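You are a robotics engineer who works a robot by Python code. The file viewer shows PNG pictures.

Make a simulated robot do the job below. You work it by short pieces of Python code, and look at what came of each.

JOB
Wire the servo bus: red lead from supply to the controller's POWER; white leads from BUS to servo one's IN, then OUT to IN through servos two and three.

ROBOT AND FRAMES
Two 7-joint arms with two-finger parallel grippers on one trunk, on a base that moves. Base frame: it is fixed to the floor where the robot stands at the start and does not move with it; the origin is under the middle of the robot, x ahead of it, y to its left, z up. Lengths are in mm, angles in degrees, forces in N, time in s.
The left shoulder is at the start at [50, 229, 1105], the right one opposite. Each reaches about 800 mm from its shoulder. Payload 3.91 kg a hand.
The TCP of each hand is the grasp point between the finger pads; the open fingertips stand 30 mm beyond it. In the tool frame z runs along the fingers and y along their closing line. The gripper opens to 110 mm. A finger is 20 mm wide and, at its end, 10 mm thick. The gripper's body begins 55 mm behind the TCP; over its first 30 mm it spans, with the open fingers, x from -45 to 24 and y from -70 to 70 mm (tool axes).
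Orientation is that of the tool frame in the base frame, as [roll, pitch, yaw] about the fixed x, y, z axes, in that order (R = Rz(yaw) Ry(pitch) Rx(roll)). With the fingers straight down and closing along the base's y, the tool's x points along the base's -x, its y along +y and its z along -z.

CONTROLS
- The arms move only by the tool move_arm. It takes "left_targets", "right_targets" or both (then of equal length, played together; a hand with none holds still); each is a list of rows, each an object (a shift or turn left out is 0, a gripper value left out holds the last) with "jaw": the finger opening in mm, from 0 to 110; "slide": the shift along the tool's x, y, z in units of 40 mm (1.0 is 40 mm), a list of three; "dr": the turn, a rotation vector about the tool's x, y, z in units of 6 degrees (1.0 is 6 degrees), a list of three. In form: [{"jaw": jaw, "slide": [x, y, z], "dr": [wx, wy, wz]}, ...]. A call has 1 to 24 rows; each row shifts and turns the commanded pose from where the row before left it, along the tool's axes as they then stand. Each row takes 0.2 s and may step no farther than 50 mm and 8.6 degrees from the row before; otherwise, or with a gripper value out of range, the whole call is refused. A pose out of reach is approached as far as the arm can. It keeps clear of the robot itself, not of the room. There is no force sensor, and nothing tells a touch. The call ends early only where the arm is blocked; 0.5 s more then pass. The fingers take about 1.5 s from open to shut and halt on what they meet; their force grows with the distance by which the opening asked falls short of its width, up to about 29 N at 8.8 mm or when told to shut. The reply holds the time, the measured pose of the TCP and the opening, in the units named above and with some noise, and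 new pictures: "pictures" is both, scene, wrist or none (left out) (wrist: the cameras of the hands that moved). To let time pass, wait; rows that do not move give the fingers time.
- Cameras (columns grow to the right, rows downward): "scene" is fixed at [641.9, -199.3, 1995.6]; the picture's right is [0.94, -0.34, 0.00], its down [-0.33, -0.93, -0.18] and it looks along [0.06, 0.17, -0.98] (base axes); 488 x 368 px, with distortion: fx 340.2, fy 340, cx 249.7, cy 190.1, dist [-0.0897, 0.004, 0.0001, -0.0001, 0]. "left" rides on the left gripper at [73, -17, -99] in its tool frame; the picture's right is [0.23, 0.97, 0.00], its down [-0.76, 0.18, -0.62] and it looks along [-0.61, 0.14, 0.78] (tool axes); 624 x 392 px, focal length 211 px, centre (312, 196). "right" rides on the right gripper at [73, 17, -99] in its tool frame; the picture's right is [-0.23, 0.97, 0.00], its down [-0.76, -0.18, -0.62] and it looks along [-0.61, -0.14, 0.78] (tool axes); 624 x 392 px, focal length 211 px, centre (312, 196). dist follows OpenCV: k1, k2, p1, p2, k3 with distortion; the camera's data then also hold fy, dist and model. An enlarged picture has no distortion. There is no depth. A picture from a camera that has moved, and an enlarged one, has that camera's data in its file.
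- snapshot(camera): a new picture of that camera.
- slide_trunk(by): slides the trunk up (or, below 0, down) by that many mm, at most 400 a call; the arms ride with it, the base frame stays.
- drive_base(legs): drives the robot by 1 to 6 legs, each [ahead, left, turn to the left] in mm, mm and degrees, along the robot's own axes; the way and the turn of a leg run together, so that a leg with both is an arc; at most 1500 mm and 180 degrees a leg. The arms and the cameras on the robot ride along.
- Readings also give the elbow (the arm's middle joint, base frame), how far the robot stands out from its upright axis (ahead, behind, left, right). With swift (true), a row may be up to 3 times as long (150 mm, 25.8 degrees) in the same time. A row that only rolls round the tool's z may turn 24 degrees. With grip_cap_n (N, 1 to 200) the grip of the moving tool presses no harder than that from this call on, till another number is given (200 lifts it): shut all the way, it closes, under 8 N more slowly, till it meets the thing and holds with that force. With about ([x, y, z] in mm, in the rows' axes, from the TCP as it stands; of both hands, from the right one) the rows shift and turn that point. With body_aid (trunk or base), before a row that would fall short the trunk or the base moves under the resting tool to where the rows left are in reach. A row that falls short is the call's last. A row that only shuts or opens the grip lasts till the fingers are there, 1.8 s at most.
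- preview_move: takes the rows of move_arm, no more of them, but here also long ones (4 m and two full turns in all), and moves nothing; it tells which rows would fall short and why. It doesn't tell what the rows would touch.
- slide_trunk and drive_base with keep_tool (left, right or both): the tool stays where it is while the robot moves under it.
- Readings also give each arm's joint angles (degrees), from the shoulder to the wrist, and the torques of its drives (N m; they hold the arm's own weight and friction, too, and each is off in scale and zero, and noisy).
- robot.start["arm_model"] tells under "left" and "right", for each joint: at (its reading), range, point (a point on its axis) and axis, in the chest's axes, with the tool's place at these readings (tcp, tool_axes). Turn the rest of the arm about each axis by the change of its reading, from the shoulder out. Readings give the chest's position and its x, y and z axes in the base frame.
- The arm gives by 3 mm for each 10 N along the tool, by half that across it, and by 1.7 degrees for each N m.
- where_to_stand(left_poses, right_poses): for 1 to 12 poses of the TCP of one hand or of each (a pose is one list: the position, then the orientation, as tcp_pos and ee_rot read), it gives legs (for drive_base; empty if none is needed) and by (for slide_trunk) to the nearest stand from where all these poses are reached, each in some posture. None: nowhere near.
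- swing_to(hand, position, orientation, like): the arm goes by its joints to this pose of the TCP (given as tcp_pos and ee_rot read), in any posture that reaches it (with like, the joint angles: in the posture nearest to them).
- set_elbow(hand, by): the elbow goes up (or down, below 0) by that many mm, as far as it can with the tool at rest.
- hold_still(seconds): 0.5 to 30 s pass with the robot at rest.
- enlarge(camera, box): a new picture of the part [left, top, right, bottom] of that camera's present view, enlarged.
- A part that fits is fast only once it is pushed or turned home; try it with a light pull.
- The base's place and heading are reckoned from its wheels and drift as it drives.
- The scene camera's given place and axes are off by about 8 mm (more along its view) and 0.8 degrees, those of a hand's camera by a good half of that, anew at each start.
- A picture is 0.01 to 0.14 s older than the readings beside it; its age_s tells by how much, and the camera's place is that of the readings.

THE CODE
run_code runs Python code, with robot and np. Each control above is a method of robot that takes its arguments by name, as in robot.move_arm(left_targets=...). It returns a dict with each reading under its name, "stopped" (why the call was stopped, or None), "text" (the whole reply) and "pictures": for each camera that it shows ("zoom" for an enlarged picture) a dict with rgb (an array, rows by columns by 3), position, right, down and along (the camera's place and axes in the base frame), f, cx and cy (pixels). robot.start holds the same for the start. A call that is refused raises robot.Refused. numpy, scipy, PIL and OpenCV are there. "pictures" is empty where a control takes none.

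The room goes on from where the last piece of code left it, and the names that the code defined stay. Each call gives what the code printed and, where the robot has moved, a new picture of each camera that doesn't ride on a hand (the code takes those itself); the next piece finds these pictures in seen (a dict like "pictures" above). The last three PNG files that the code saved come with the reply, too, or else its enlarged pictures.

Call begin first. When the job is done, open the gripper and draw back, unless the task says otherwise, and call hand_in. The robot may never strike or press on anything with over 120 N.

Request:
begin()

```text
The code runs in /workdir/runs/start0.
t: 0.0
left_tcp_pos: [348.6, 227.8, 1178.9]
left_ee_rot: [179.9, 0.0, -179.9]
left_gripper_width: 109.7
left_joint angles: [-14.5, 137.9, 44.7, 106.4, 140.3, -93.6, 43.8]
left_joint torques: [7.52, 3.82, 3.65, -4.59, 0.03, -0.03, 0.09]
left_elbow: [124.8, 427.8, 1334.7]
right_tcp_pos: [404.8, -97.5, 1219.1]
right_ee_rot: [179.9, 0.0, 180.0]
right_gripper_width: 109.9
right_joint angles: [124.5, 24.3, -80.9, 82.4, -59.2, 115.2, -112.3]
right_joint torques: [12.2, 0.1, 5.37, -2.81, 0.27, 0.06, -0.16]
right_elbow: [287.9, -339.0, 1271.1]
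trunk travel left (down, up): [-325.0, 178.0]
robot x, y, heading: [1.6, 1.3, 0.1]
stands out: [450.0, 295.0, 500.0, 405.0]
chest position: [0.1, 0.8, 1104.6]
chest axes: [[1.0, 0.0, 0.0], [0.0, 1.0, 0.0], [0.0, 0.0, 1.0]]
at 0 s; pictures: scene
```

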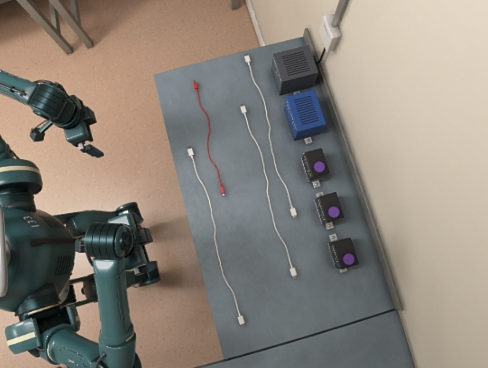

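```python
import numpy as np, cv2
from PIL import Image
print(robot.start.keys())
for k,v in robot.start.items():
    if k not in ('pictures','text'): print(k, v)
for k,v in robot.start['pictures'].items():
    print(k,{a:b for a,b in v.items() if a!='rgb'})
r=robot.enlarge(camera='scene',box=[250,35,370,155])
print({a:b for a,b in r['pictures']['zoom'].items() if a!='rgb'}, r['pictures']['zoom']['rgb'].shape)
r=robot.enlarge(camera='scene',box=[270,140,390,280])
r=robot.enlarge(camera='scene',box=[150,40,400,340])
```

```text
dict_keys(['stopped', 'text', 't', 'left_tcp_pos', 'left_ee_rot', 'left_gripper_width', 'left_joint angles', 'left_joint torques', 'left_elbow', 'right_tcp_pos', 'right_ee_rot', 'right_gripper_width', 'right_joint angles', 'right_joint torques', 'right_elbow', 'trunk travel left (down, up)', 'robot x, y, heading', 'stands out', 'chest position', 'chest axes', 'pictures', 'arm_model'])
stopped None
t 0.0
left_tcp_pos [348.6, 227.8, 1178.9]
left_ee_rot [179.9, 0.0, -179.9]
left_gripper_width 109.7
left_joint angles [-14.5, 137.9, 44.7, 106.4, 140.3, -93.6, 43.8]
left_joint torques [7.52, 3.82, 3.65, -4.59, 0.03, -0.03, 0.09]
left_elbow [124.8, 427.8, 1334.7]
right_tcp_pos [404.8, -97.5, 1219.1]
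right_ee_rot [179.9, 0.0, 180.0]
right_gripper_width 109.9
right_joint angles [124.5, 24.3, -80.9, 82.4, -59.2, 115.2, -112.3]
right_joint torques [12.2, 0.1, 5.37, -2.81, 0.27, 0.06, -0.16]
right_elbow [287.9, -339.0, 1271.1]
trunk travel left (down, up) [-325.0, 178.0]
robot x, y, heading [1.6, 1.3, 0.1]
stands out [450.0, 295.0, 500.0, 405.0]
chest position [0.1, 0.8, 1104.6]
chest axes [[1.0, 0.0, 0.0], [0.0, 1.0, 0.0], [0.0, 0.0, 1.0]]
arm_model {'left': {'at': [-14.49, 137.95, 44.69, 106.42, 140.31, -93.62, 43.84], 'range': [[-66.0, 170.0], [-23.0, 147.0], [-147.0, 147.0], [2.0, 144.0], [-164.0, 164.0], [-115.0, 115.0], [-172.0, 172.0]], 'point': [[50.0, 164.6, 0.0], [50.0, 229.0, 0.0], [67.3, 291.3, 66.9], [123.7, 426.2, 228.4], [201.0, 369.8, 249.9], [348.1, 229.0, 262.9], [348.1, 229.0, 207.9]], 'axis': [[0.0, -1.0, 0.0], [0.9682, 0.0, -0.2502], [-0.1858, -0.6698, -0.7189], [0.5618, 0.5279, -0.637], [-0.7208, 0.6902, -0.0636], [-0.6916, -0.7223, -0.0005], [-0.0007, 0.0, 1.0]], 'slides': [False, False, False, False, False, False, False], 'tcp': [348.2, 229.0, 72.9], 'tool_axes': [[-1.0, -0.0014, -0.0007], [-0.0014, 1.0, 0.0], [0.0007, 0.0, -1.0]]}, 'right': {'at': [124.51, 24.33, -80.94, 82.38, -59.19, 115.16, -112.25], 'range': [[-66.0, 170.0], [-23.0, 147.0], [-147.0, 147.0], [2.0, 144.0], [-164.0, 164.0], [-115.0, 115.0], [-172.0, 172.0]], 'point': [[50.0, -164.6, 0.0], [50.0, -229.0, 0.0], [119.8, -267.3, 48.0], [287.7, -338.7, 167.2], [334.9, -268.9, 217.4], [405.0, -98.1, 304.2], [405.0, -98.1, 249.2]], 'axis': [[0.0, -1.0, 0.0], [0.5665, 0.0, -0.824], [0.7508, -0.412, 0.5162], [-0.6129, -0.1436, 0.777], [0.3435, 0.8372, 0.4256], [-0.9251, 0.3798, -0.0004], [0.0006, 0.0003, -1.0]], 'slides': [False, False, False, False, False, False, False], 'tcp': [405.1,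 -98.1, 114.2], 'tool_axes': [[-1.0, 0.0012, -0.0006], [0.0012, 1.0, 0.0003], [0.0006, 0.0003, -1.0]]}}
scene {'position': array([ 641.9, -199.3, 1995.6]), 'right': array([ 0.9404, -0.3401,  0.    ]), 'down': array([-0.3347, -0.9255, -0.1773]), 'along': array([ 0.0603,  0.1667, -0.9842]), 'f': 340.2, 'cx': 249.7, 'cy': 190.1, 'fy': 340.0, 'dist': array([-0.0897,  0.004 ,  0.0001, -0.0001,  0.    ]), 'model': 'radial', 'age_s': 0.087}
right {'position': array([ 331.6,  -81.3, 1318.2]), 'right': array([0.2293, 0.9734, 0.0011]), 'down': array([ 0.761 , -0.18  ,  0.6232]), 'along': array([ 0.6068, -0.1421, -0.782 ]), 'f': 211.0, 'cx': 312.0, 'cy': 196.0, 'age_s': 0.078}
left {'position': array([ 276.8,  212.3, 1277.3]), 'right': array([-2.288e-01,  9.734e-01,  5.000e-04]), 'down': array([0.761 , 0.1785, 0.6236]), 'along': array([ 0.6071,  0.1431, -0.7817]), 'f': 211.0, 'cx': 312.0, 'cy': 196.0, 'age_s': 0.075}
{'position': array([ 641.9, -199.3, 1995.6]), 'right': array([ 0.9404, -0.3401,  0.    ]), 'down': array([-0.3347, -0.9255, -0.1773]), 'along': array([ 0.0603,  0.1667, -0.9842]), 'f': 1012.9, 'cx': 58.5, 'cy': 477.0, 'age_s': 0.087} (372, 488, 3)
at 0 s; pictures: 002_zoom.png, 003_zoom.png, 004_zoom.png
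```

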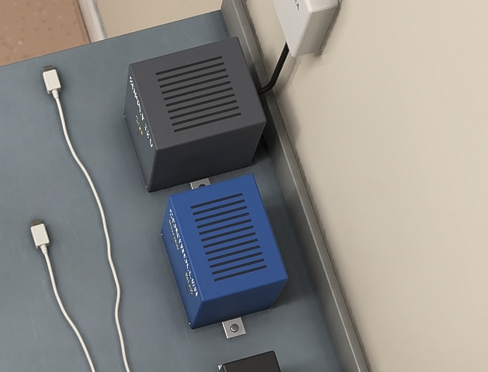

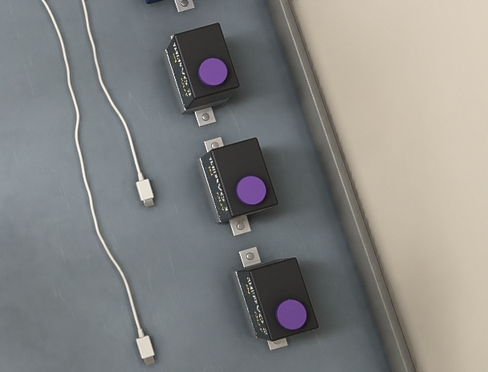

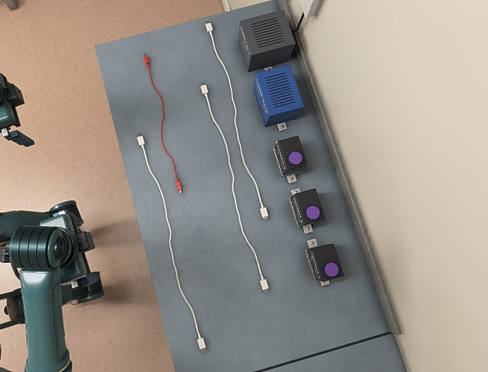

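```python
from scipy.spatial.transform import Rotation as Rot
def save(p,name,scale=1):
    im=Image.fromarray(np.asarray(p['rgb']).astype(np.uint8))
    if scale!=1: im=im.resize((int(im.width*scale),int(im.height*scale)),Image.LANCZOS)
    im.save(name)
def ray(p,u,v):
    f=p['f']; fy=p.get('fy',f)
    if p.get('dist') is not None:
        K=np.array([[f,0,p['cx']],[0,fy,p['cy']],[0,0,1.]])
        x,y=cv2.undistortPoints(np.array([[[u,v]]],float),K,np.array(p['dist'],float))[0,0]
    else:
        x,y=(u-p['cx'])/f,(v-p['cy'])/fy
    d=np.array(p['along'])+x*np.array(p['right'])+y*np.array(p['down'])
    return np.array(p['position'],float),d/np.linalg.norm(d)
def onz(p,u,v,z):
    o,d=ray(p,u,v); return o+d*(z-o[2])/d[2]
def onx(p,u,v,x):
    o,d=ray(p,u,v); return o+d*(x-o[0])/d[0]
def proj(p,P):
    d=np.array(P,float)-np.array(p['position'])
    x,y,z=d@p['right'],d@p['down'],d@p['along']
    x/=z;y/=z
    if p.get('dist') is not None:
        k=p['dist'];r2=x*x+y*y;s=1+k[0]*r2+k[1]*r2*r2
        x*=s;y*=s
    return np.array([p['cx']+p['f']*x,p['cy']+p.get('fy',p['f'])*y])
def tri(obs):
    A=np.zeros((3,3));b=np.zeros(3)
    for p,u,v in obs:
        o,d=ray(p,u,v);M=np.eye(3)-np.outer(d,d);A+=M;b+=M@o
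    P=np.linalg.solve(A,b)
    return P,[np.round(proj(p,P)-[u,v],1) for p,u,v in obs]
np.set_printoptions(precision=2,suppress=True)
P0=robot.start['pictures']
save(P0['left'],'l.png',2);save(P0['right'],'r.png',2);save(P0['scene'],'s.png',2.5)
```

```text
at 0 s; pictures: l.png, r.png, s.png
```

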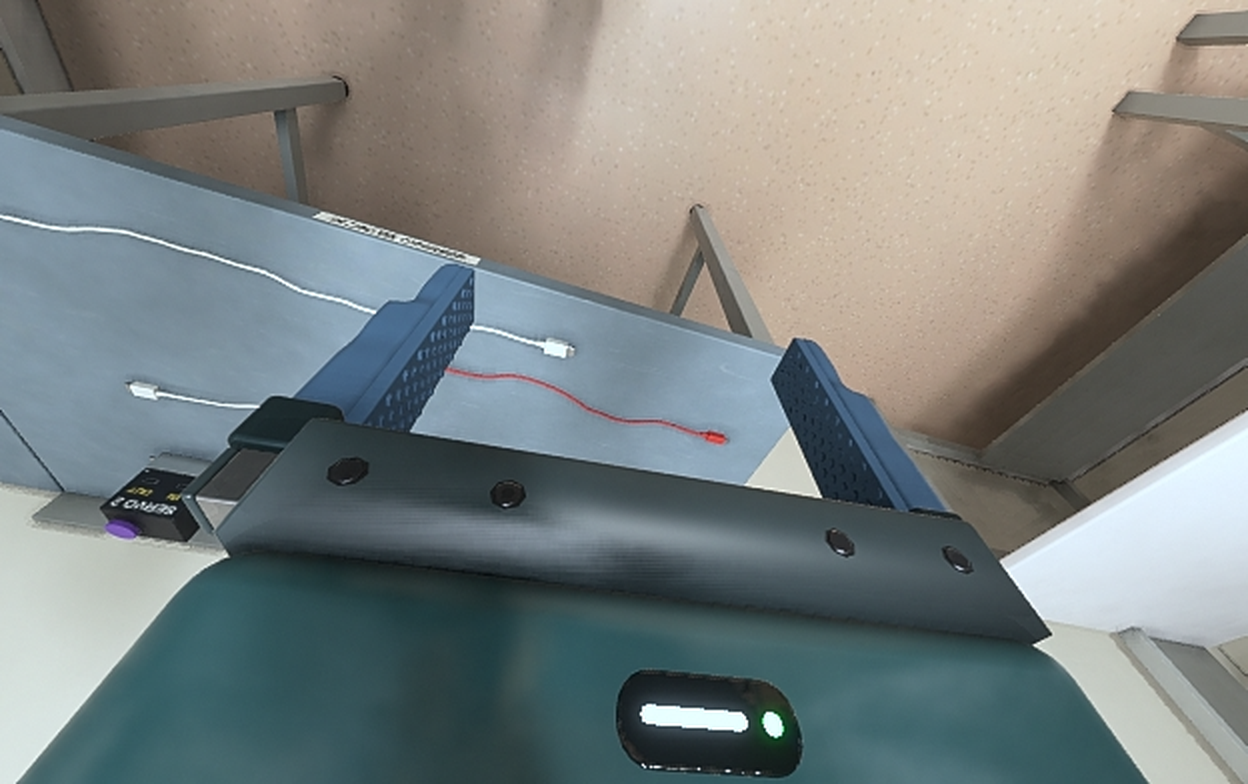

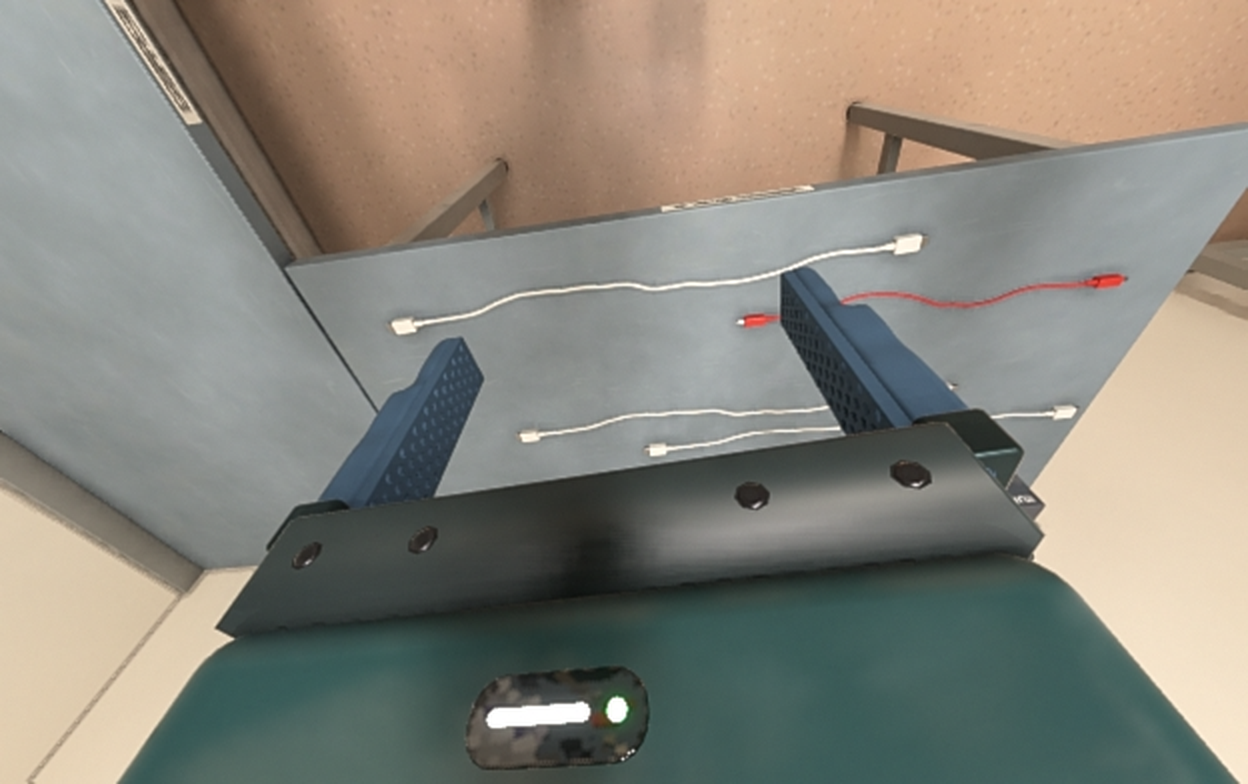

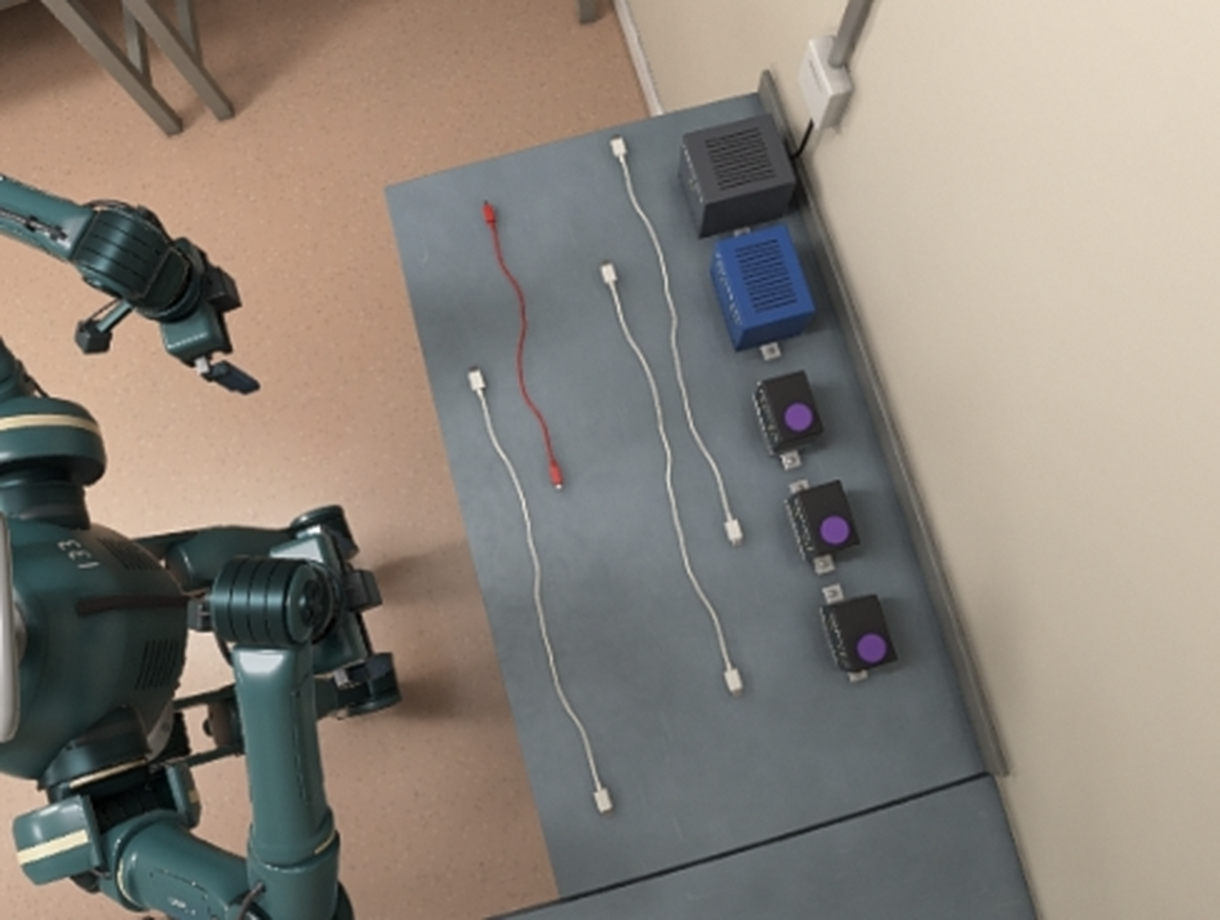

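```python
S,L,R=P0['scene'],P0['left'],P0['right']
def s(u,v): return (S,(u+.5)/2.5-.5,(v+.5)/2.5-.5)
def l(u,v): return (L,u/2,v/2)
def rr(u,v): return (R,u/2,v/2)
for n,o in dict(w1a=[s(476,379),l(558,348),rr(908,243)],reda=[s(489,213),l(714,437),rr(1107,281)],w1b=[s(603,799),rr(403,325)],redb=[s(556,472),rr(756,321)],w2b=[s(733,680),rr(528,436)],w3b=[s(733,530),rr(656,450),l(143,390)],w3a=[s(618,148),rr(1064,412)],corner=[s(386,187)] ).items():
    if len(o)>1: print(n,tri(o))
```

```text
w1a (array([564.44, 196.36, 843.19]), [array([0.8, 0.3]), array([-0.6, -0.5]), array([ 2.1, -0.8])])
reda (array([661.23, 431.22, 847.88]), [array([1., 0.]), array([-1.1, -0.1]), array([ 3.2, -1.8])])
w1b (array([ 532.64, -403.53,  850.37]), [array([-1.5,  3.1]), array([4.5, 1.6])])
redb (array([625.15,  27.06, 846.38]), [array([0.6, 1.6]), array([ 2.4, -0.3])])
w2b (array([ 747.82, -320.15,  852.6 ]), [array([-0.4,  3.2]), array([3.4, 0.6])])
w3b (array([ 734.99, -160.97,  937.08]), [array([-19.2,  17.4]), array([-10.5,   2.9]), array([39.1, 31.1])])
w3a (array([872.47, 456.21, 857.28]), [array([1.2, 1.2]), array([ 2.9, -0.5])])
at 0 s; pictures: none, as the robot has not moved
```

```python
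for n,(u,v) in dict(cornerFL=(386,187),cornerBL=(757,93),front2=(558,895),back2=(985,775),w1a=(476,379),w1b=(603,799),reda=(489,213),redb=(556,472),w2a=(608,273),w2b=(733,680),w3a=(618,148),w3b=(733,530),supfl=(681,178),supfr=(700,237),ctrlfl=(711,269),ctrlfr=(736,351),s1fl=(755,395),s1fr=(773,455),s2fl=(787,503),s2fr=(806,563),s3fl=(821,612),s3fr=(841,673),tabc=(770,351),tab1=(791,460),tab2=(799,487),tab2b=(824,565),tab3=(833,594)).items():
    print(n,onz(*s(u,v),845))
```

```text
cornerFL [526.08 529.42 845.  ]
cornerBL [1105.3   487.59  845.  ]
front2 [ 444.32 -491.68  845.  ]
back2 [1024.76 -546.67  845.  ]
w1a [562.22 197.67 845.  ]
w1b [ 539.99 -396.92  845.  ]
reda [657.98 434.12 845.  ]
redb [624.98  33.15 845.  ]
w2a [790.69 284.25 845.  ]
w2b [ 753.55 -311.76  845.  ]
w3a [872.6  469.37 845.  ]
w3b [ 825.25 -124.71  845.  ]
supfl [943.76 390.62 845.  ]
supfr [936.06 292.   845.  ]
ctrlfl [933.04 239.69 845.  ]
ctrlfr [921.58 111.45 845.  ]
s1fl [923.19  42.2  845.  ]
s1fr [915.17 -46.31 845.  ]
s2fl [ 908.52 -115.37  845.  ]
s2fr [ 902.48 -200.74  845.  ]
s3fl [ 897.12 -269.04  845.  ]
s3fr [ 892.42 -353.48  845.  ]
tabc [967.18  95.18 845.  ]
tab1 [936.13 -61.38 845.  ]
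tab2 [ 932.42 -100.36  845.  ]
tab2b [ 924.61 -211.74  845.  ]
tab3 [ 921.47 -252.31  845.  ]
at 0 s; pictures: none, as the robot has not moved
```

```python
def Rm(e): return Rot.from_euler('xyz',e,degrees=True).as_matrix()
def eul(R): return Rot.from_matrix(R).as_euler('xyz',degrees=True)
def Rz(a): return Rot.from_euler('z',a,degrees=True).as_matrix()
def Ry(a): return Rot.from_euler('y',a,degrees=True).as_matrix()
def Rx(a): return Rot.from_euler('x',a,degrees=True).as_matrix()
RD=np.diag([-1.,1,-1])
def ori(yaw,tilt,roll=0): return Rz(yaw)@Rx(roll)@Ry(-tilt)@RD
last=dict(robot.start)
def upd(r):
    for k,v in r.items():
        if k not in('pictures',): last[k]=v
    if r.get('stopped'): print('STOPPED',r['stopped'])
    return r
def pose(h): return np.array(last[h+'_tcp_pos'],float),Rm(last[h+'_ee_rot'])
def rows_to(p0,R0,p1,R1,step=40,ang=7,jaw=None,n=None):
    rv=Rot.from_matrix(R0.T@R1).as_rotvec()
    if n is None: n=max(1,int(np.ceil(np.linalg.norm(p1-p0)/step)),int(np.ceil(np.degrees(np.linalg.norm(rv))/ang)))
    rows=[];R=R0
    for i in range(n):
        row={'slide':[float(x) for x in R.T@(p1-p0)/n/40],'dr':[float(x) for x in np.degrees(rv)/n/6]}
        if jaw is not None: row['jaw']=float(jaw)
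        rows.append(row);R=R@Rot.from_rotvec(rv/n).as_matrix()
    return rows
def send(h,rows,**kw):
    for i in range(0,len(rows),24):
        r=upd(robot.move_arm(**{h+'_targets':rows[i:i+24]},**kw))
        if r.get('stopped'): break
    return r
def go(h,p,R=None,step=40,ang=7,jaw=None,fix=0,quiet=False,**kw):
    p0,R0=pose(h);p=np.array(p,float)
    if R is None:R=R0
    r=send(h,rows_to(p0,R0,p,R,step,ang,jaw),**kw)
    for i in range(fix):
        if r.get('stopped'):break
        p0,R0=pose(h)
        r=send(h,rows_to(p0,R0,p,R,step,ang),**kw)
    p0,R0=pose(h)
    if not quiet: print(h,'at',p0,'err',p0-p,'rot err',np.degrees(Rot.from_matrix(R0@R.T).as_rotvec()),'w',last[h+'_gripper_width'])
    return r
def prev(h,p,R):
    p0,R0=pose(h)
    r=robot.preview_move(**{h+'_targets':rows_to(p0,R0,np.array(p,float),R,n=12)})
    print(r['text']);return r
def P6(p,R): return [float(x) for x in list(p)+list(eul(R))]
for n,(u,v) in dict(wheelL=(350,530),wheelR=(398,680)).items(): print(n,onz(*s(u,v),100))
r=robot.where_to_stand(left_poses=[P6([910,340,890],ori(-4,30)),P6([900,150,890],ori(-4,30)),P6([880,0,890],ori(-4,30))],right_poses=[P6([880,0,890],ori(-4,30)),P6([860,-330,890],ori(-4,30))])
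print(r['text'])
prev('left',[650,200,1020],ori(-4,25))
```

```text
wheelL [131.17 216.51 100.  ]
wheelR [ 134.6  -136.91  100.  ]
legs: [[300.0, 0.0, 0.0]]
by: 0.0
left hand would fall short: row 11, 12 (row 11: joint 1, 2 at its end (1 is at the shoulder); short by 7.0 mm and 0.0 degrees; another posture of the arm reaches the last pose; with body_aid the robot looks for a place from which the rows are in reach)
at 0 s; pictures: scene
```

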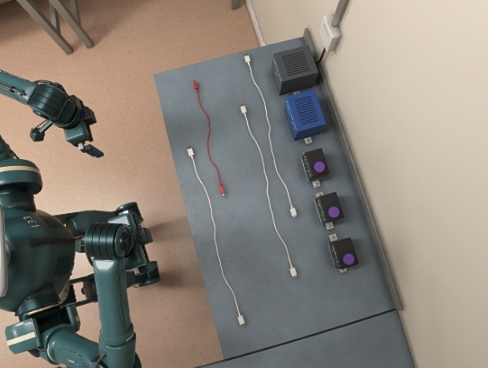

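```python
from scipy.optimize import least_squares
AM=robot.start['arm_model']
def fk(h,q,full=False):
    m=AM[h];R=np.eye(3);t=np.zeros(3);pts=[]
    for i in range(7):
        a=np.array(m['axis'][i]);a=a/np.linalg.norm(a);c=np.array(m['point'][i])
        pts.append(R@c+t)
        Ri=Rot.from_rotvec(a*np.radians(q[i]-m['at'][i])).as_matrix()
        t=t+R@(c-Ri@c);R=R@Ri
    p=R@np.array(m['tcp'])+t;Rt=R@np.array(m['tool_axes']).T
    return (p,Rt,pts) if full else (p,Rt)
def chest(): return np.array(last['chest position']),np.array(last['chest axes']).T
def ik(h,p,R,ch=None,n=12,seed=0,q0=None):
    c,C=ch if ch is not None else chest()
    pl=C.T@(np.array(p,float)-c);Rl=C.T@R
    rg=np.array(AM[h]['range']);mid=rg.mean(1);half=(rg[:,1]-rg[:,0])/2
    rng=np.random.default_rng(seed);out=[]
    def f(q):
        a,b=fk(h,q)
        return np.r_[a-pl,200*Rot.from_matrix(b@Rl.T).as_rotvec(),1.5*((q-mid)/half)**3]
    for i in range(n):
        st=mid+half*rng.uniform(-.7,.7,7) if (q0 is None or i>0) else np.clip(q0,rg[:,0]+.1,rg[:,1]-.1)
        s_=least_squares(f,st,bounds=(rg[:,0],rg[:,1]),max_nfev=60)
        if np.linalg.norm(s_.fun[:6])<2:
            q=s_.x;mg=np.min(np.minimum(q-rg[:,0],rg[:,1]-q))
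            if not any(np.abs(q-o[1]).max()<15 for o in out): out.append((mg,q,C@fk(h,q,True)[2][3]+c))
    out.sort(key=lambda x:-x[0]);return out
for h in('left','right'):
    p,Rr,pts=fk(h,np.zeros(7),True);print(h,p,Rr,pts)
import time
t=time.time()
ch=(np.array([250,0,1105.]),Rz(-4))
for h,p,R_ in [('left',[910,340,890],ori(-4,30)),('left',[880,0,890],ori(-4,30)),('right',[880,0,890],ori(-4,30)),('right',[860,-330,890],ori(-4,30)),('left',[660,430,870],ori(90,30)),('left',[625,30,870],ori(-90,30)),('right',[560,200,870],ori(90,30))]:
    print(h,p)
    for o in ik(h,p,R_,ch,n=6): print('   ',round(o[0]),o[1].round(),o[2].round())
print(time.time()-t)
```

```text
left [  49.99  229.01 -800.03] [[-1.  0.  0.]
 [ 0.  1. -0.]
 [-0. -0. -1.]] [array([ 50. , 164.6,   0. ]), array([ 50., 229.,   0.]), array([ 50.01, 229.02, -93.04]), array([  69.97,  228.99, -309.98]), array([  49.97,  229.04, -405.99]), array([  50.  ,  229.06, -610.03]), array([  49.98,  229.02, -665.03])]
right [  50.02 -228.99 -800.01] [[-1. -0. -0.]
 [-0.  1.  0.]
 [ 0.  0. -1.]] [array([  50. , -164.6,    0. ]), array([  50., -229.,    0.]), array([  50.01, -229.  ,  -92.97]), array([  70.02, -228.95, -309.98]), array([  49.98, -229.  , -406.  ]), array([  49.99, -228.96, -610.01]), array([  50.02, -228.97, -665.01])]
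left [910, 340, 890]
    51 [ 72.  52. -70.  72.  68. -64.  21.] [ 530.  443. 1049.]
    19 [ 56.  -4.  39.  72. -19. -90. -35.] [580. 195. 944.]
    15 [  86.   53.  -93.   72. -102.   55. -157.] [ 533.  446. 1089.]
    8 [ 99. -15. 115.  72. -77. -56. -66.] [ 613.  143. 1144.]
    0 [  47.   20.    2.   72. -161.   91.  172.] [548. 317. 920.]
left [880, 0, 890]
    37 [ 81.  14. -86.  71.  56. -73.  61.] [ 621.  259. 1061.]
    36 [  91.   13. -102.   71. -113.   65. -114.] [ 625.  256. 1107.]
    26 [ 60.   5. -48.  71.  25. -89.  43.] [591. 217. 962.]
right [880, 0, 890]
    21 [ 82.  -2. -86.  56.  55. -73.  62.] [ 592. -223. 1063.]
    21 [  89.   -2. -100.   56. -112.   67. -114.] [ 594. -221. 1099.]
    19 [ 73.  -4. -69.  56.  39. -80.  55.] [ 583. -213. 1022.]
right [860, -330, 890]
    48 [ 75.  45. -76.  80.  62. -67.  37.] [ 494. -454. 1050.]
    33 [  88.   46.  -96.   80. -109.   58. -139.] [ 499. -456. 1095.]
    20 [ 45.   0.  10.  80.  -3. -95. -10.] [ 517. -252.  900.]
    2 [112. -21. 138.  80. -91. -39. -62.] [ 568. -152. 1203.]
left [660, 430, 870]
    22 [-44. 122.  16. 113.  78. -74. 141.] [ 464.  476. 1213.]
    10 [  33.  -12.   37.  113.  -57. -105.   32.] [491. 160. 857.]
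    3 [ 116.  -20.  133.  113. -121.  -23.   30.] [ 581.  112. 1220.]
left [625, 30, 870]
    8 [  49.   40.  -58.  122. -106.   79.  164.] [524. 396. 950.]
    0 [-64. 147.  45. 122. -76.  25. 165.] [ 573.  364. 1209.]
    0 [ 125.   23. -147.  122.  -50.   12.  146.] [ 569.  317. 1259.]
right [560, 200, 870]
    16 [ 76.  -7. -92.  95.  72. -62.   9.] [ 584. -195. 1032.]
    5 [  88.   -8. -101.   95. -100.   50. -167.] [ 591. -189. 1088.]
    0 [  45.  -13.  -66.   95. -134.   90.  172.] [ 504. -157.  899.]
1.9507219791412354
at 0 s; pictures: none, as the robot has not moved
```

```python
r=upd(robot.drive_base(legs=[[230,0,0],[0,0,-4.3]]))
print(r['text'])
```

```text
t: 2.4
left_tcp_pos: [592.8, 202.3, 1177.7]
left_ee_rot: [-180.0, 0.0, 175.7]
left_gripper_width: 109.7
left_joint angles: [-14.5, 138.0, 44.7, 106.4, 140.3, -93.6, 43.8]
left_joint torques: [7.72, 3.47, 3.68, -4.61, 0.04, -0.01, 0.11]
left_elbow: [382.9, 415.2, 1332.9]
right_tcp_pos: [624.3, -129.1, 1218.8]
right_ee_rot: [180.0, 0.0, 175.7]
right_gripper_width: 109.9
right_joint angles: [124.5, 24.3, -80.9, 82.4, -59.2, 115.2, -112.3]
right_joint torques: [12.51, -0.09, 5.38, -2.98, 0.23, 0.07, -0.18]
right_elbow: [489.3, -360.2, 1275.1]
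trunk travel left (down, up): [-325.0, 178.0]
robot x, y, heading: [229.8, -3.5, -4.5]
stands out: [450.0, 295.0, 500.0, 405.0]
chest position: [228.1, -1.2, 1104.5]
chest axes: [[0.9972, -0.0745, -0.0002], [0.0745, 0.9972, 0.0002], [0.0002, -0.0002, 1.0]]
at 2 s; pictures: scene
```

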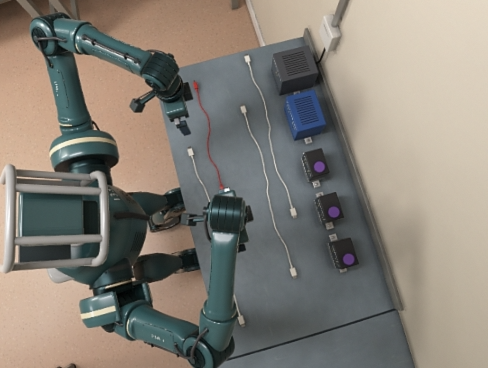

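```python
YAW=-4.3
for h,p in (('left',[740,260,1080]),('right',[700,-260,1080])):
    for o in ik(h,p,ori(YAW,30),n=10): print(h,round(o[0]),o[1].round(),o[2].round())
```

```text
left 31 [ 112.   65.  -90.  111.  -96.   84. -134.] [ 454.  484. 1161.]
left 29 [109.  65. -87. 111.  83. -86.  46.] [ 457.  484. 1155.]
left 21 [ 91.  63. -64. 111.  78. -94.  45.] [ 473.  478. 1116.]
left 0 [ 155.  -23.  146.  111. -115.  -45.  -60.] [ 422.  103. 1361.]
right 31 [ 116.   54.  -94.  113.  -95.   84. -121.] [ 422. -485. 1189.]
right 30 [113.  54. -91. 113.  84. -85.  59.] [ 425. -485. 1182.]
at 2 s; pictures: none, as the robot has not moved
```

```python
def swing(h,p,R,like=None):
    kw={} if like is None else {'like':[float(x) for x in like]}
    r=upd(robot.swing_to(hand=h,position=[float(x) for x in p],orientation=[float(x) for x in eul(R)],**kw))
    print(h,last[h+'_tcp_pos'],last[h+'_ee_rot'],last[h+'_joint angles'],last[h+'_elbow']);return r
def snap(c):
    r=robot.snapshot(camera=c);upd(r);p=r['pictures'][c]
    if c!='scene': p['tcp']=pose(c)
    return p
def zoom(c,box):
    r=robot.enlarge(camera=c,box=[int(round(b)) for b in box]);upd(r);p=r['pictures']['zoom']
    if c!='scene': p['tcp']=pose(c)
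    return p
for h,p,q in (('left',[740,260,1100],[112,65,-90,111,-96,84,-134]),('right',[700,-260,1100],[116,54,-94,113,-95,84,-121])):
    try: swing(h,p,ori(YAW,30),q)
    except robot.Refused as e: print(e)
r=robot.snapshot(camera='left');print(r.keys())
a=snap('left');b=snap('right');save(a,'l.png',2);save(b,'r.png',2)
```

```text
left [740.7, 259.1, 1100.2] [179.7, 30.1, 175.5] [111.9, 63.1, -85.9, 108.5, -94.5, 88.3, -134.9] [459.2, 478.2, 1162.1]
right [699.0, -259.7, 1100.0] [180.0, 30.0, 175.5] [116.9, 53.4, -92.8, 110.8, -93.6, 85.7, -122.2] [423.6, -481.2, 1198.1]
dict_keys(['stopped', 'text', 'taken', 'pictures'])
at 10 s; pictures: scene, l.png, r.png
```

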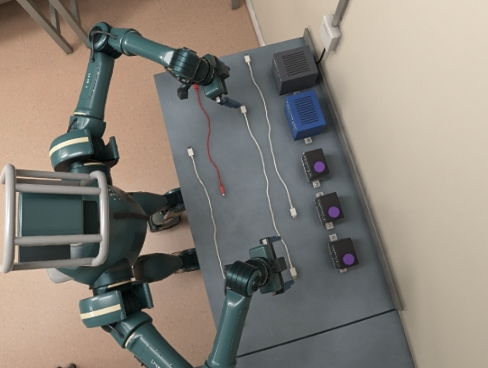

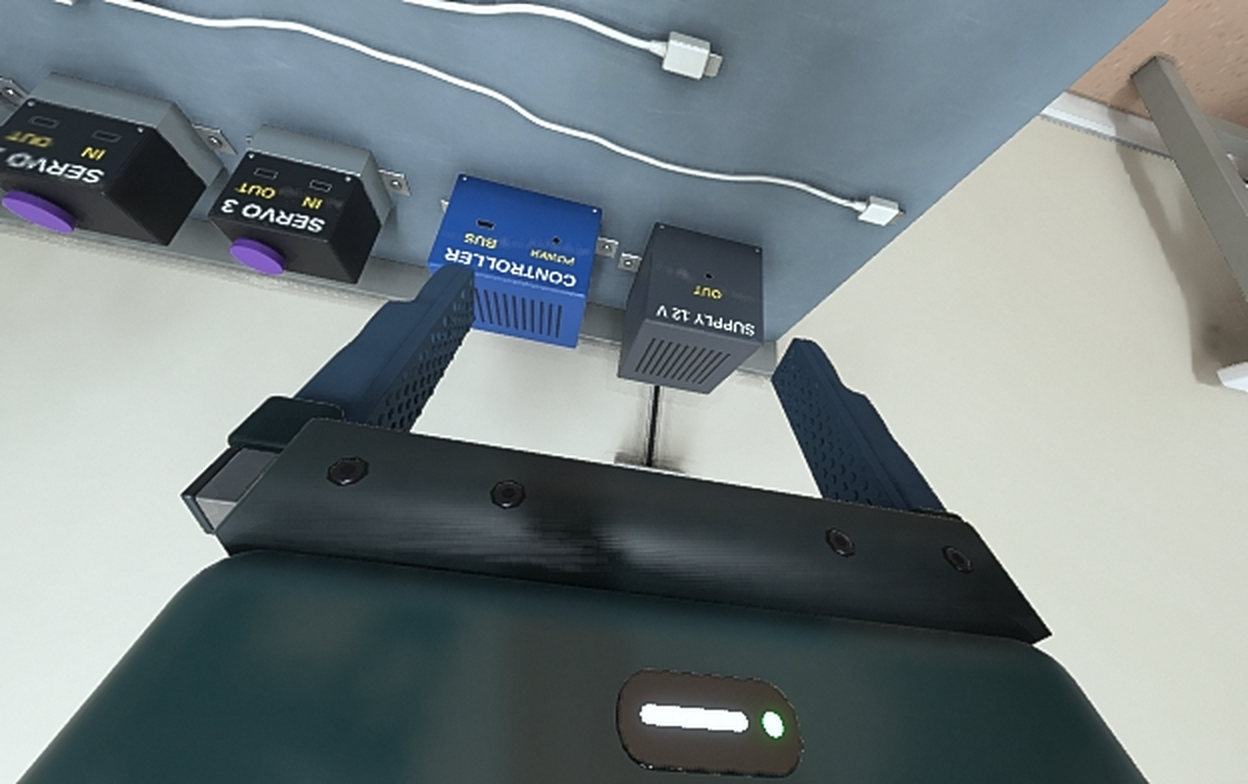

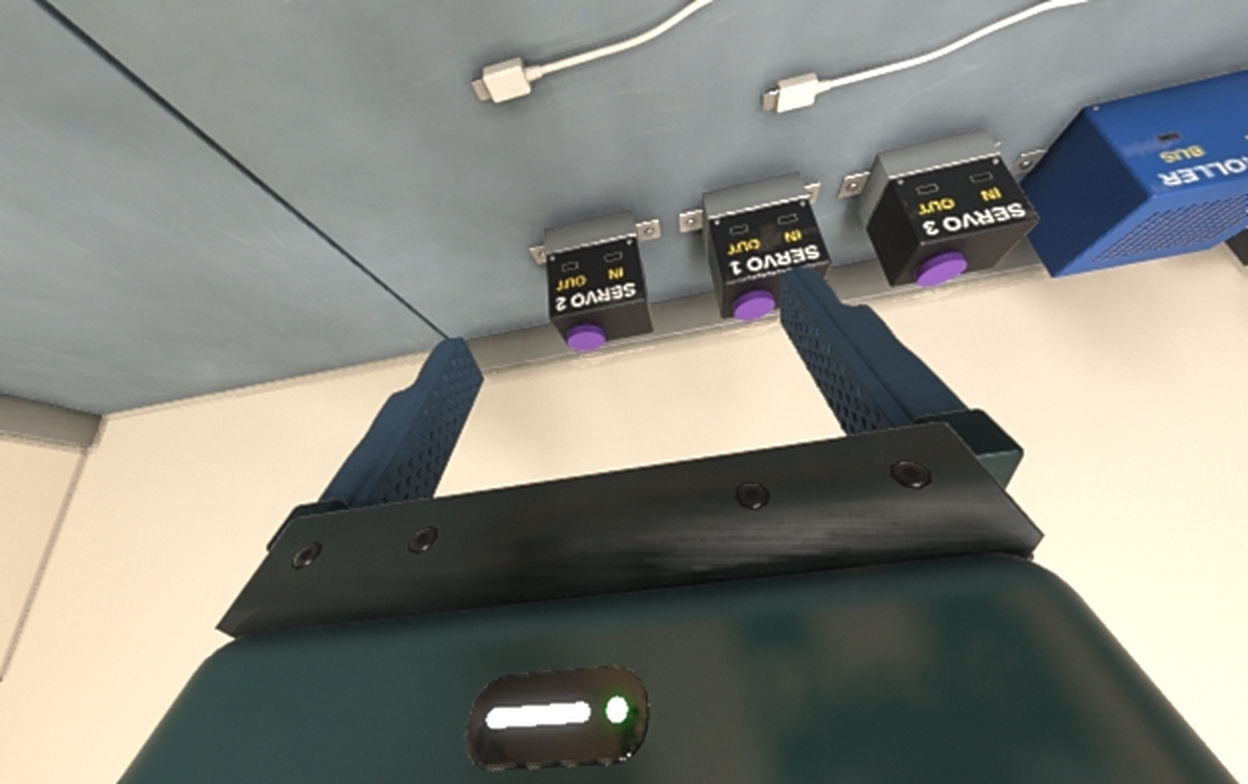

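```python
go('left',[800,230,960],ori(YAW,30))
go('right',[770,-200,960],ori(YAW,30))
a=snap('left');b=snap('right');save(a,'l.png',2);save(b,'r.png',2)
r=robot.enlarge(camera='left',box=[260,100,364,165]);print(r.keys(),r['text'],{k:v for k,v in r['pictures']['zoom'].items() if k!='rgb'},r['pictures']['zoom']['rgb'].shape)
```

```text
left at [799.3 230.4 960.9] err [-0.7  0.4  0.9] rot err [ 0.09 -0.01 -0.15] w 109.7
right at [ 769.1 -201.6  956.6] err [-0.9 -1.6 -3.4] rot err [-0.01 -0.1   0.3 ] w 109.9
dict_keys(['stopped', 'text', '6.00 times; it has an f, cx and cy of its own', 'pictures']) 6.00 times; it has an f, cx and cy of its own {'position': array([ 684.9,  222. , 1009.5]), 'right': array([-0.12,  0.99, -0.11]), 'down': array([0.36, 0.15, 0.92]), 'along': array([ 0.93,  0.07, -0.37]), 'f': 1265.8, 'cx': 312.0, 'cy': 577.0, 'age_s': 0.096} (392, 624, 3)
at 13 s; pictures: scene, l.png, r.png
```

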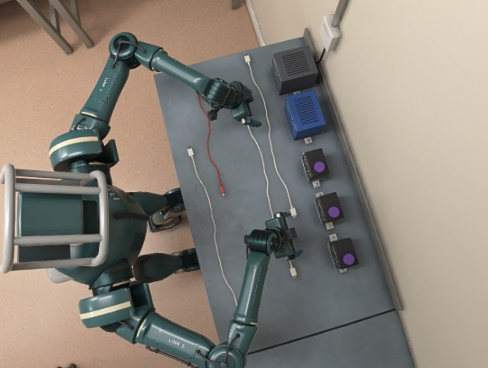

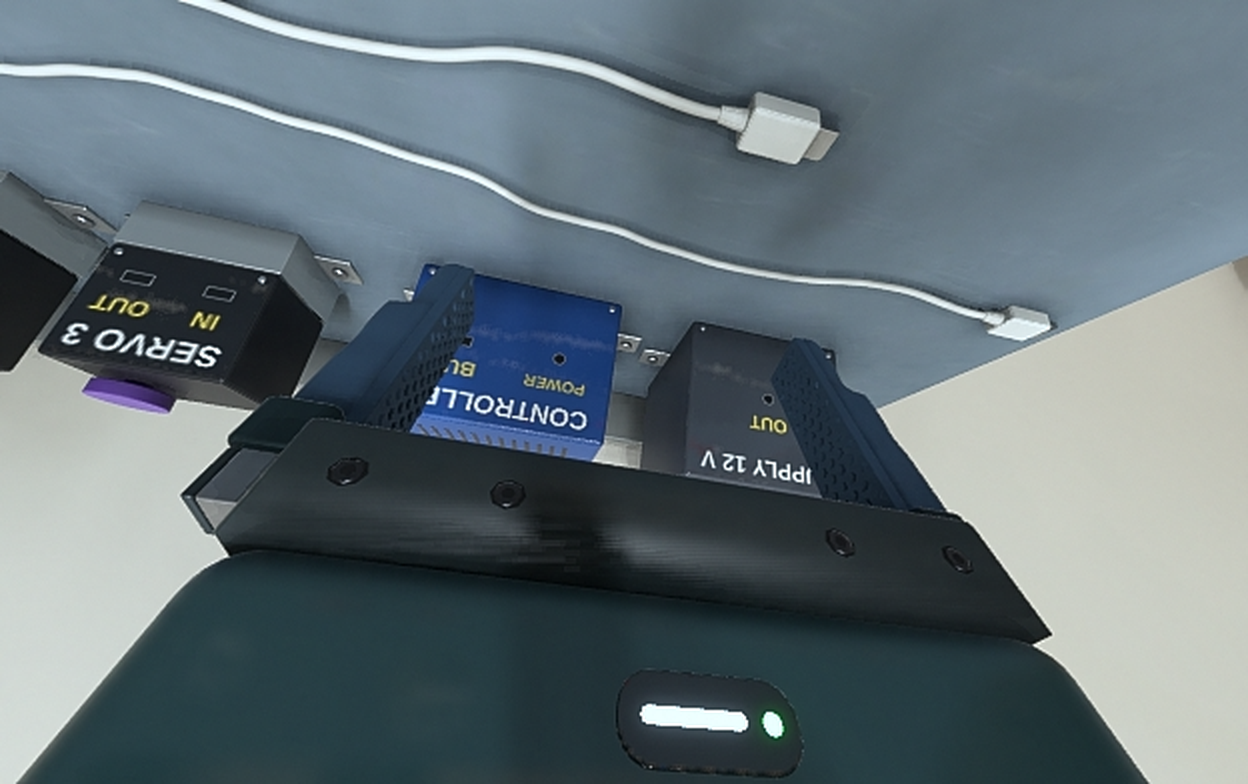

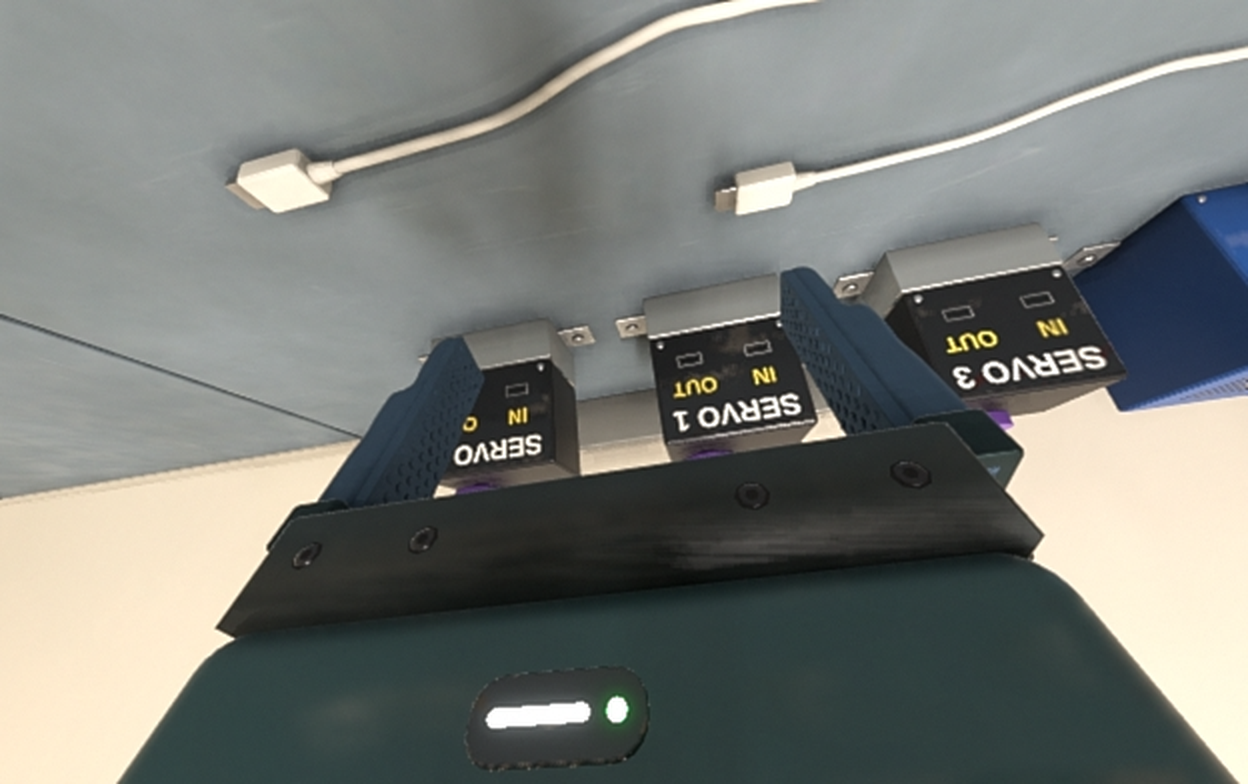

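```python
def zc(c,u,v,k=6):
    w,h=624/k,392/k
    u0=min(max(u-w/2,0),624-w);v0=min(max(v-h/2,0),392-h)
    return zoom(c,[u0,v0,u0+w,v0+h])
z1=zc('right',364,182);save(z1,'a.png',2)
z2=zc('left',392,64);save(z2,'b.png',2)
z3=zc('left',270,180);save(z3,'c.png',2)
```

```text
at 13 s; pictures: a.png, b.png, c.png
```

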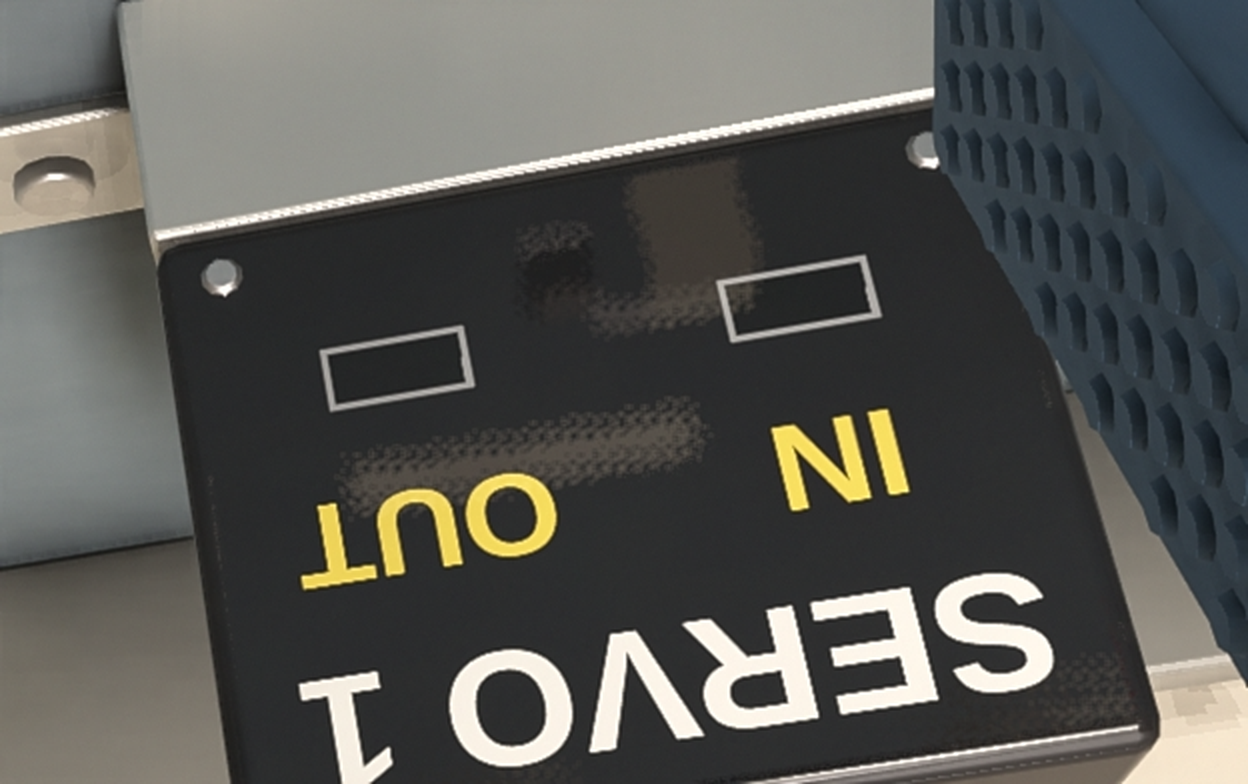

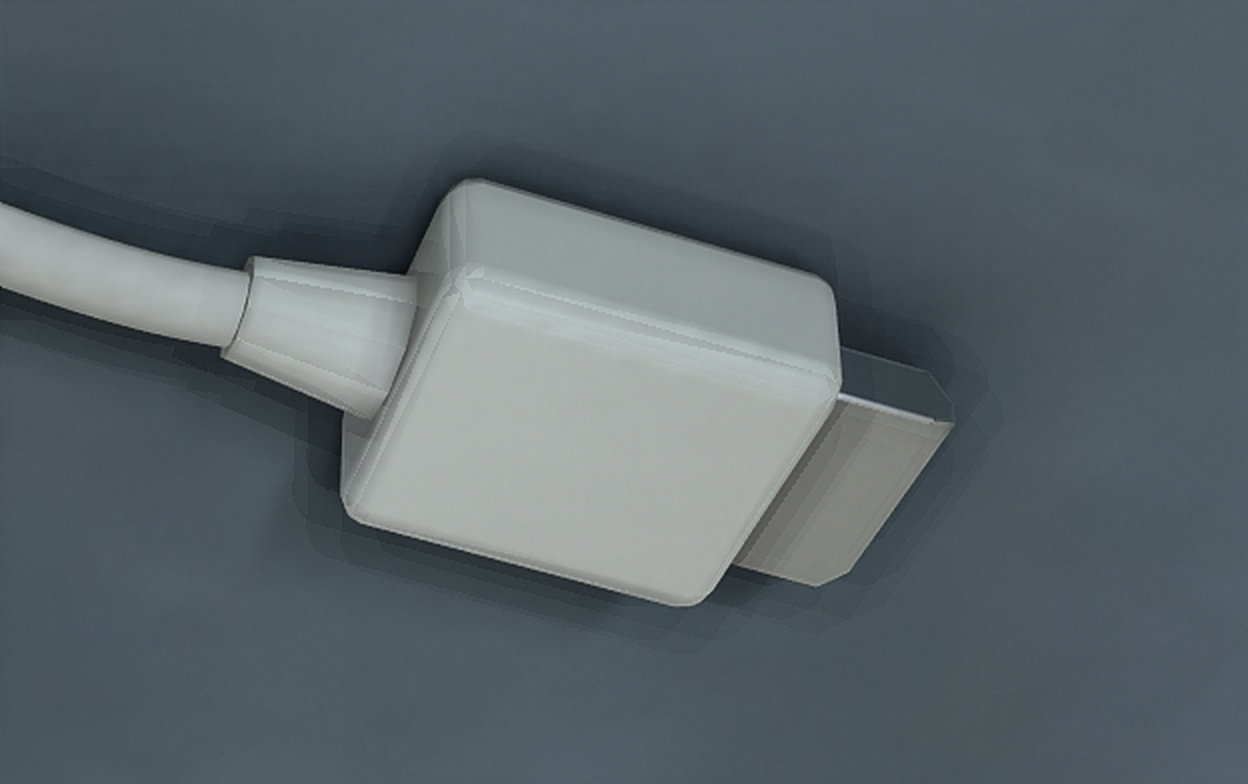

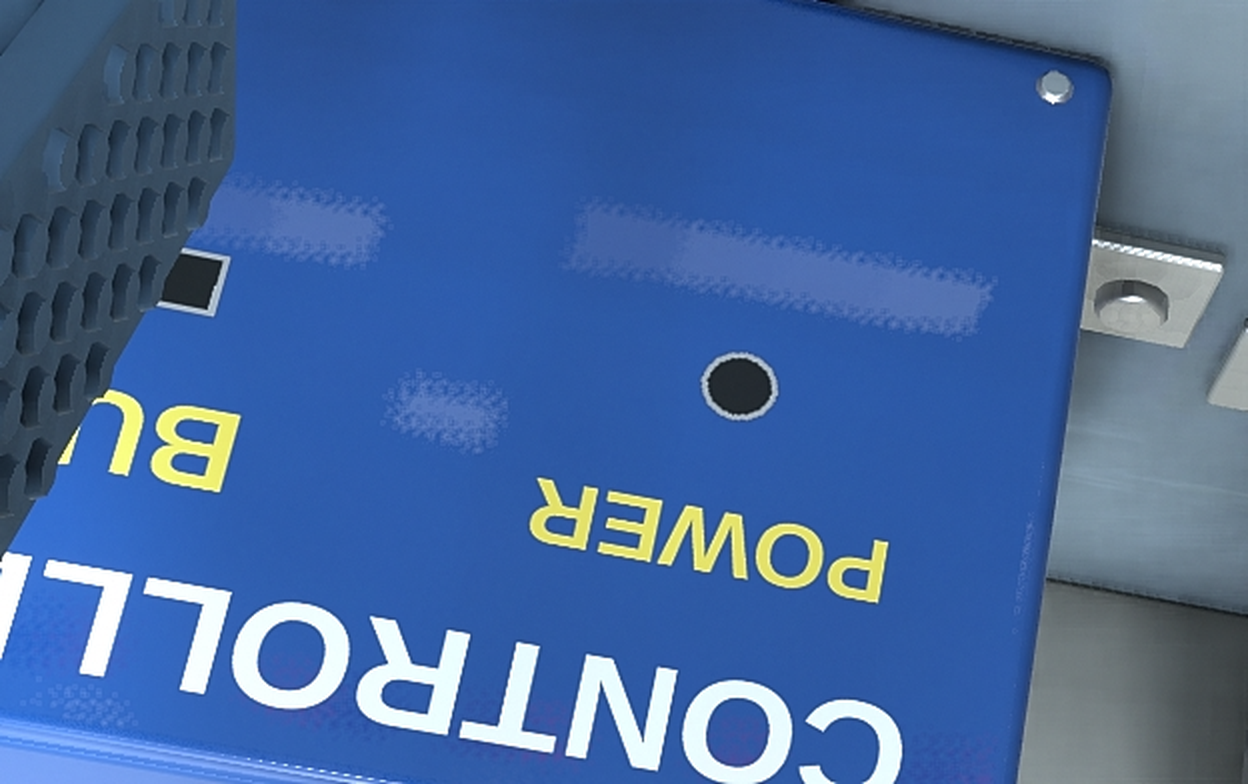

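```python
np.set_printoptions(precision=3,suppress=True)
for i in range(5):
    r=upd(robot.hold_still(seconds=0.5));print(r['left_tcp_pos'],r['left_ee_rot'],r['right_tcp_pos'],r['right_ee_rot'],r['chest position'])
for i in range(4):
    p=snap('right');print(p['position'],p['right'].tolist(),p['along'].tolist())
r=robot.move_arm(right_targets=[{'slide':[0,0,0]}],pictures='wrist');upd(r);p=r['pictures']['right'];print(p['position'],p['right'].tolist(),p['along'].tolist(),r['right_tcp_pos'],r['right_ee_rot'])
pp,RR=pose('right');print(RR.T@(p['position']-pp),RR.T@p['right'],RR.T@p['down'],RR.T@p['along'])
```

```text
[799.4, 230.4, 960.1] [179.9, 30.0, 175.5] [768.9, -201.5, 956.8] [-180.0, 30.2, 176.0] [228.9, -1.2, 1108.6]
[799.4, 230.4, 960.1] [179.9, 30.0, 175.5] [768.9, -201.6, 956.9] [-180.0, 30.2, 176.0] [228.9, -1.2, 1108.6]
[799.3, 230.4, 960.1] [179.9, 30.0, 175.5] [768.9, -201.7, 956.9] [-180.0, 30.2, 176.0] [228.9, -1.2, 1108.6]
[799.4, 230.4, 960.1] [179.9, 30.0, 175.5] [768.9, -201.6, 956.9] [-180.0, 30.2, 176.0] [228.9, -1.2, 1108.6]
[799.4, 230.4, 960.1] [179.9, 30.0, 175.5] [768.9, -201.6, 956.9] [-180.0, 30.2, 176.0] [228.9, -1.2, 1108.6]
[ 658.1 -176.6 1006.8] [0.2632, 0.958, 0.1136] [0.9055, -0.2045, -0.372]
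[ 658.1 -176.6 1006.8] [0.2632, 0.958, 0.1136] [0.9055, -0.2045, -0.372]
[ 658.1 -176.6 1006.8] [0.2632, 0.958, 0.1136] [0.9055, -0.2045, -0.372]
[ 658.1 -176.6 1006.8] [0.2632, 0.958, 0.1136] [0.9055, -0.2045, -0.372]
[ 658.1 -176.6 1006.8] [0.2631, 0.958, 0.1136] [0.9055, -0.2045, -0.3719] [768.9, -201.6, 956.9] [-180.0, 30.2, 176.0]
[ 71.935  17.21  -99.603] [-0.226  0.974  0.   ] [-0.763 -0.177 -0.622] [-0.606 -0.141  0.783]
at 15 s; pictures: scene
```

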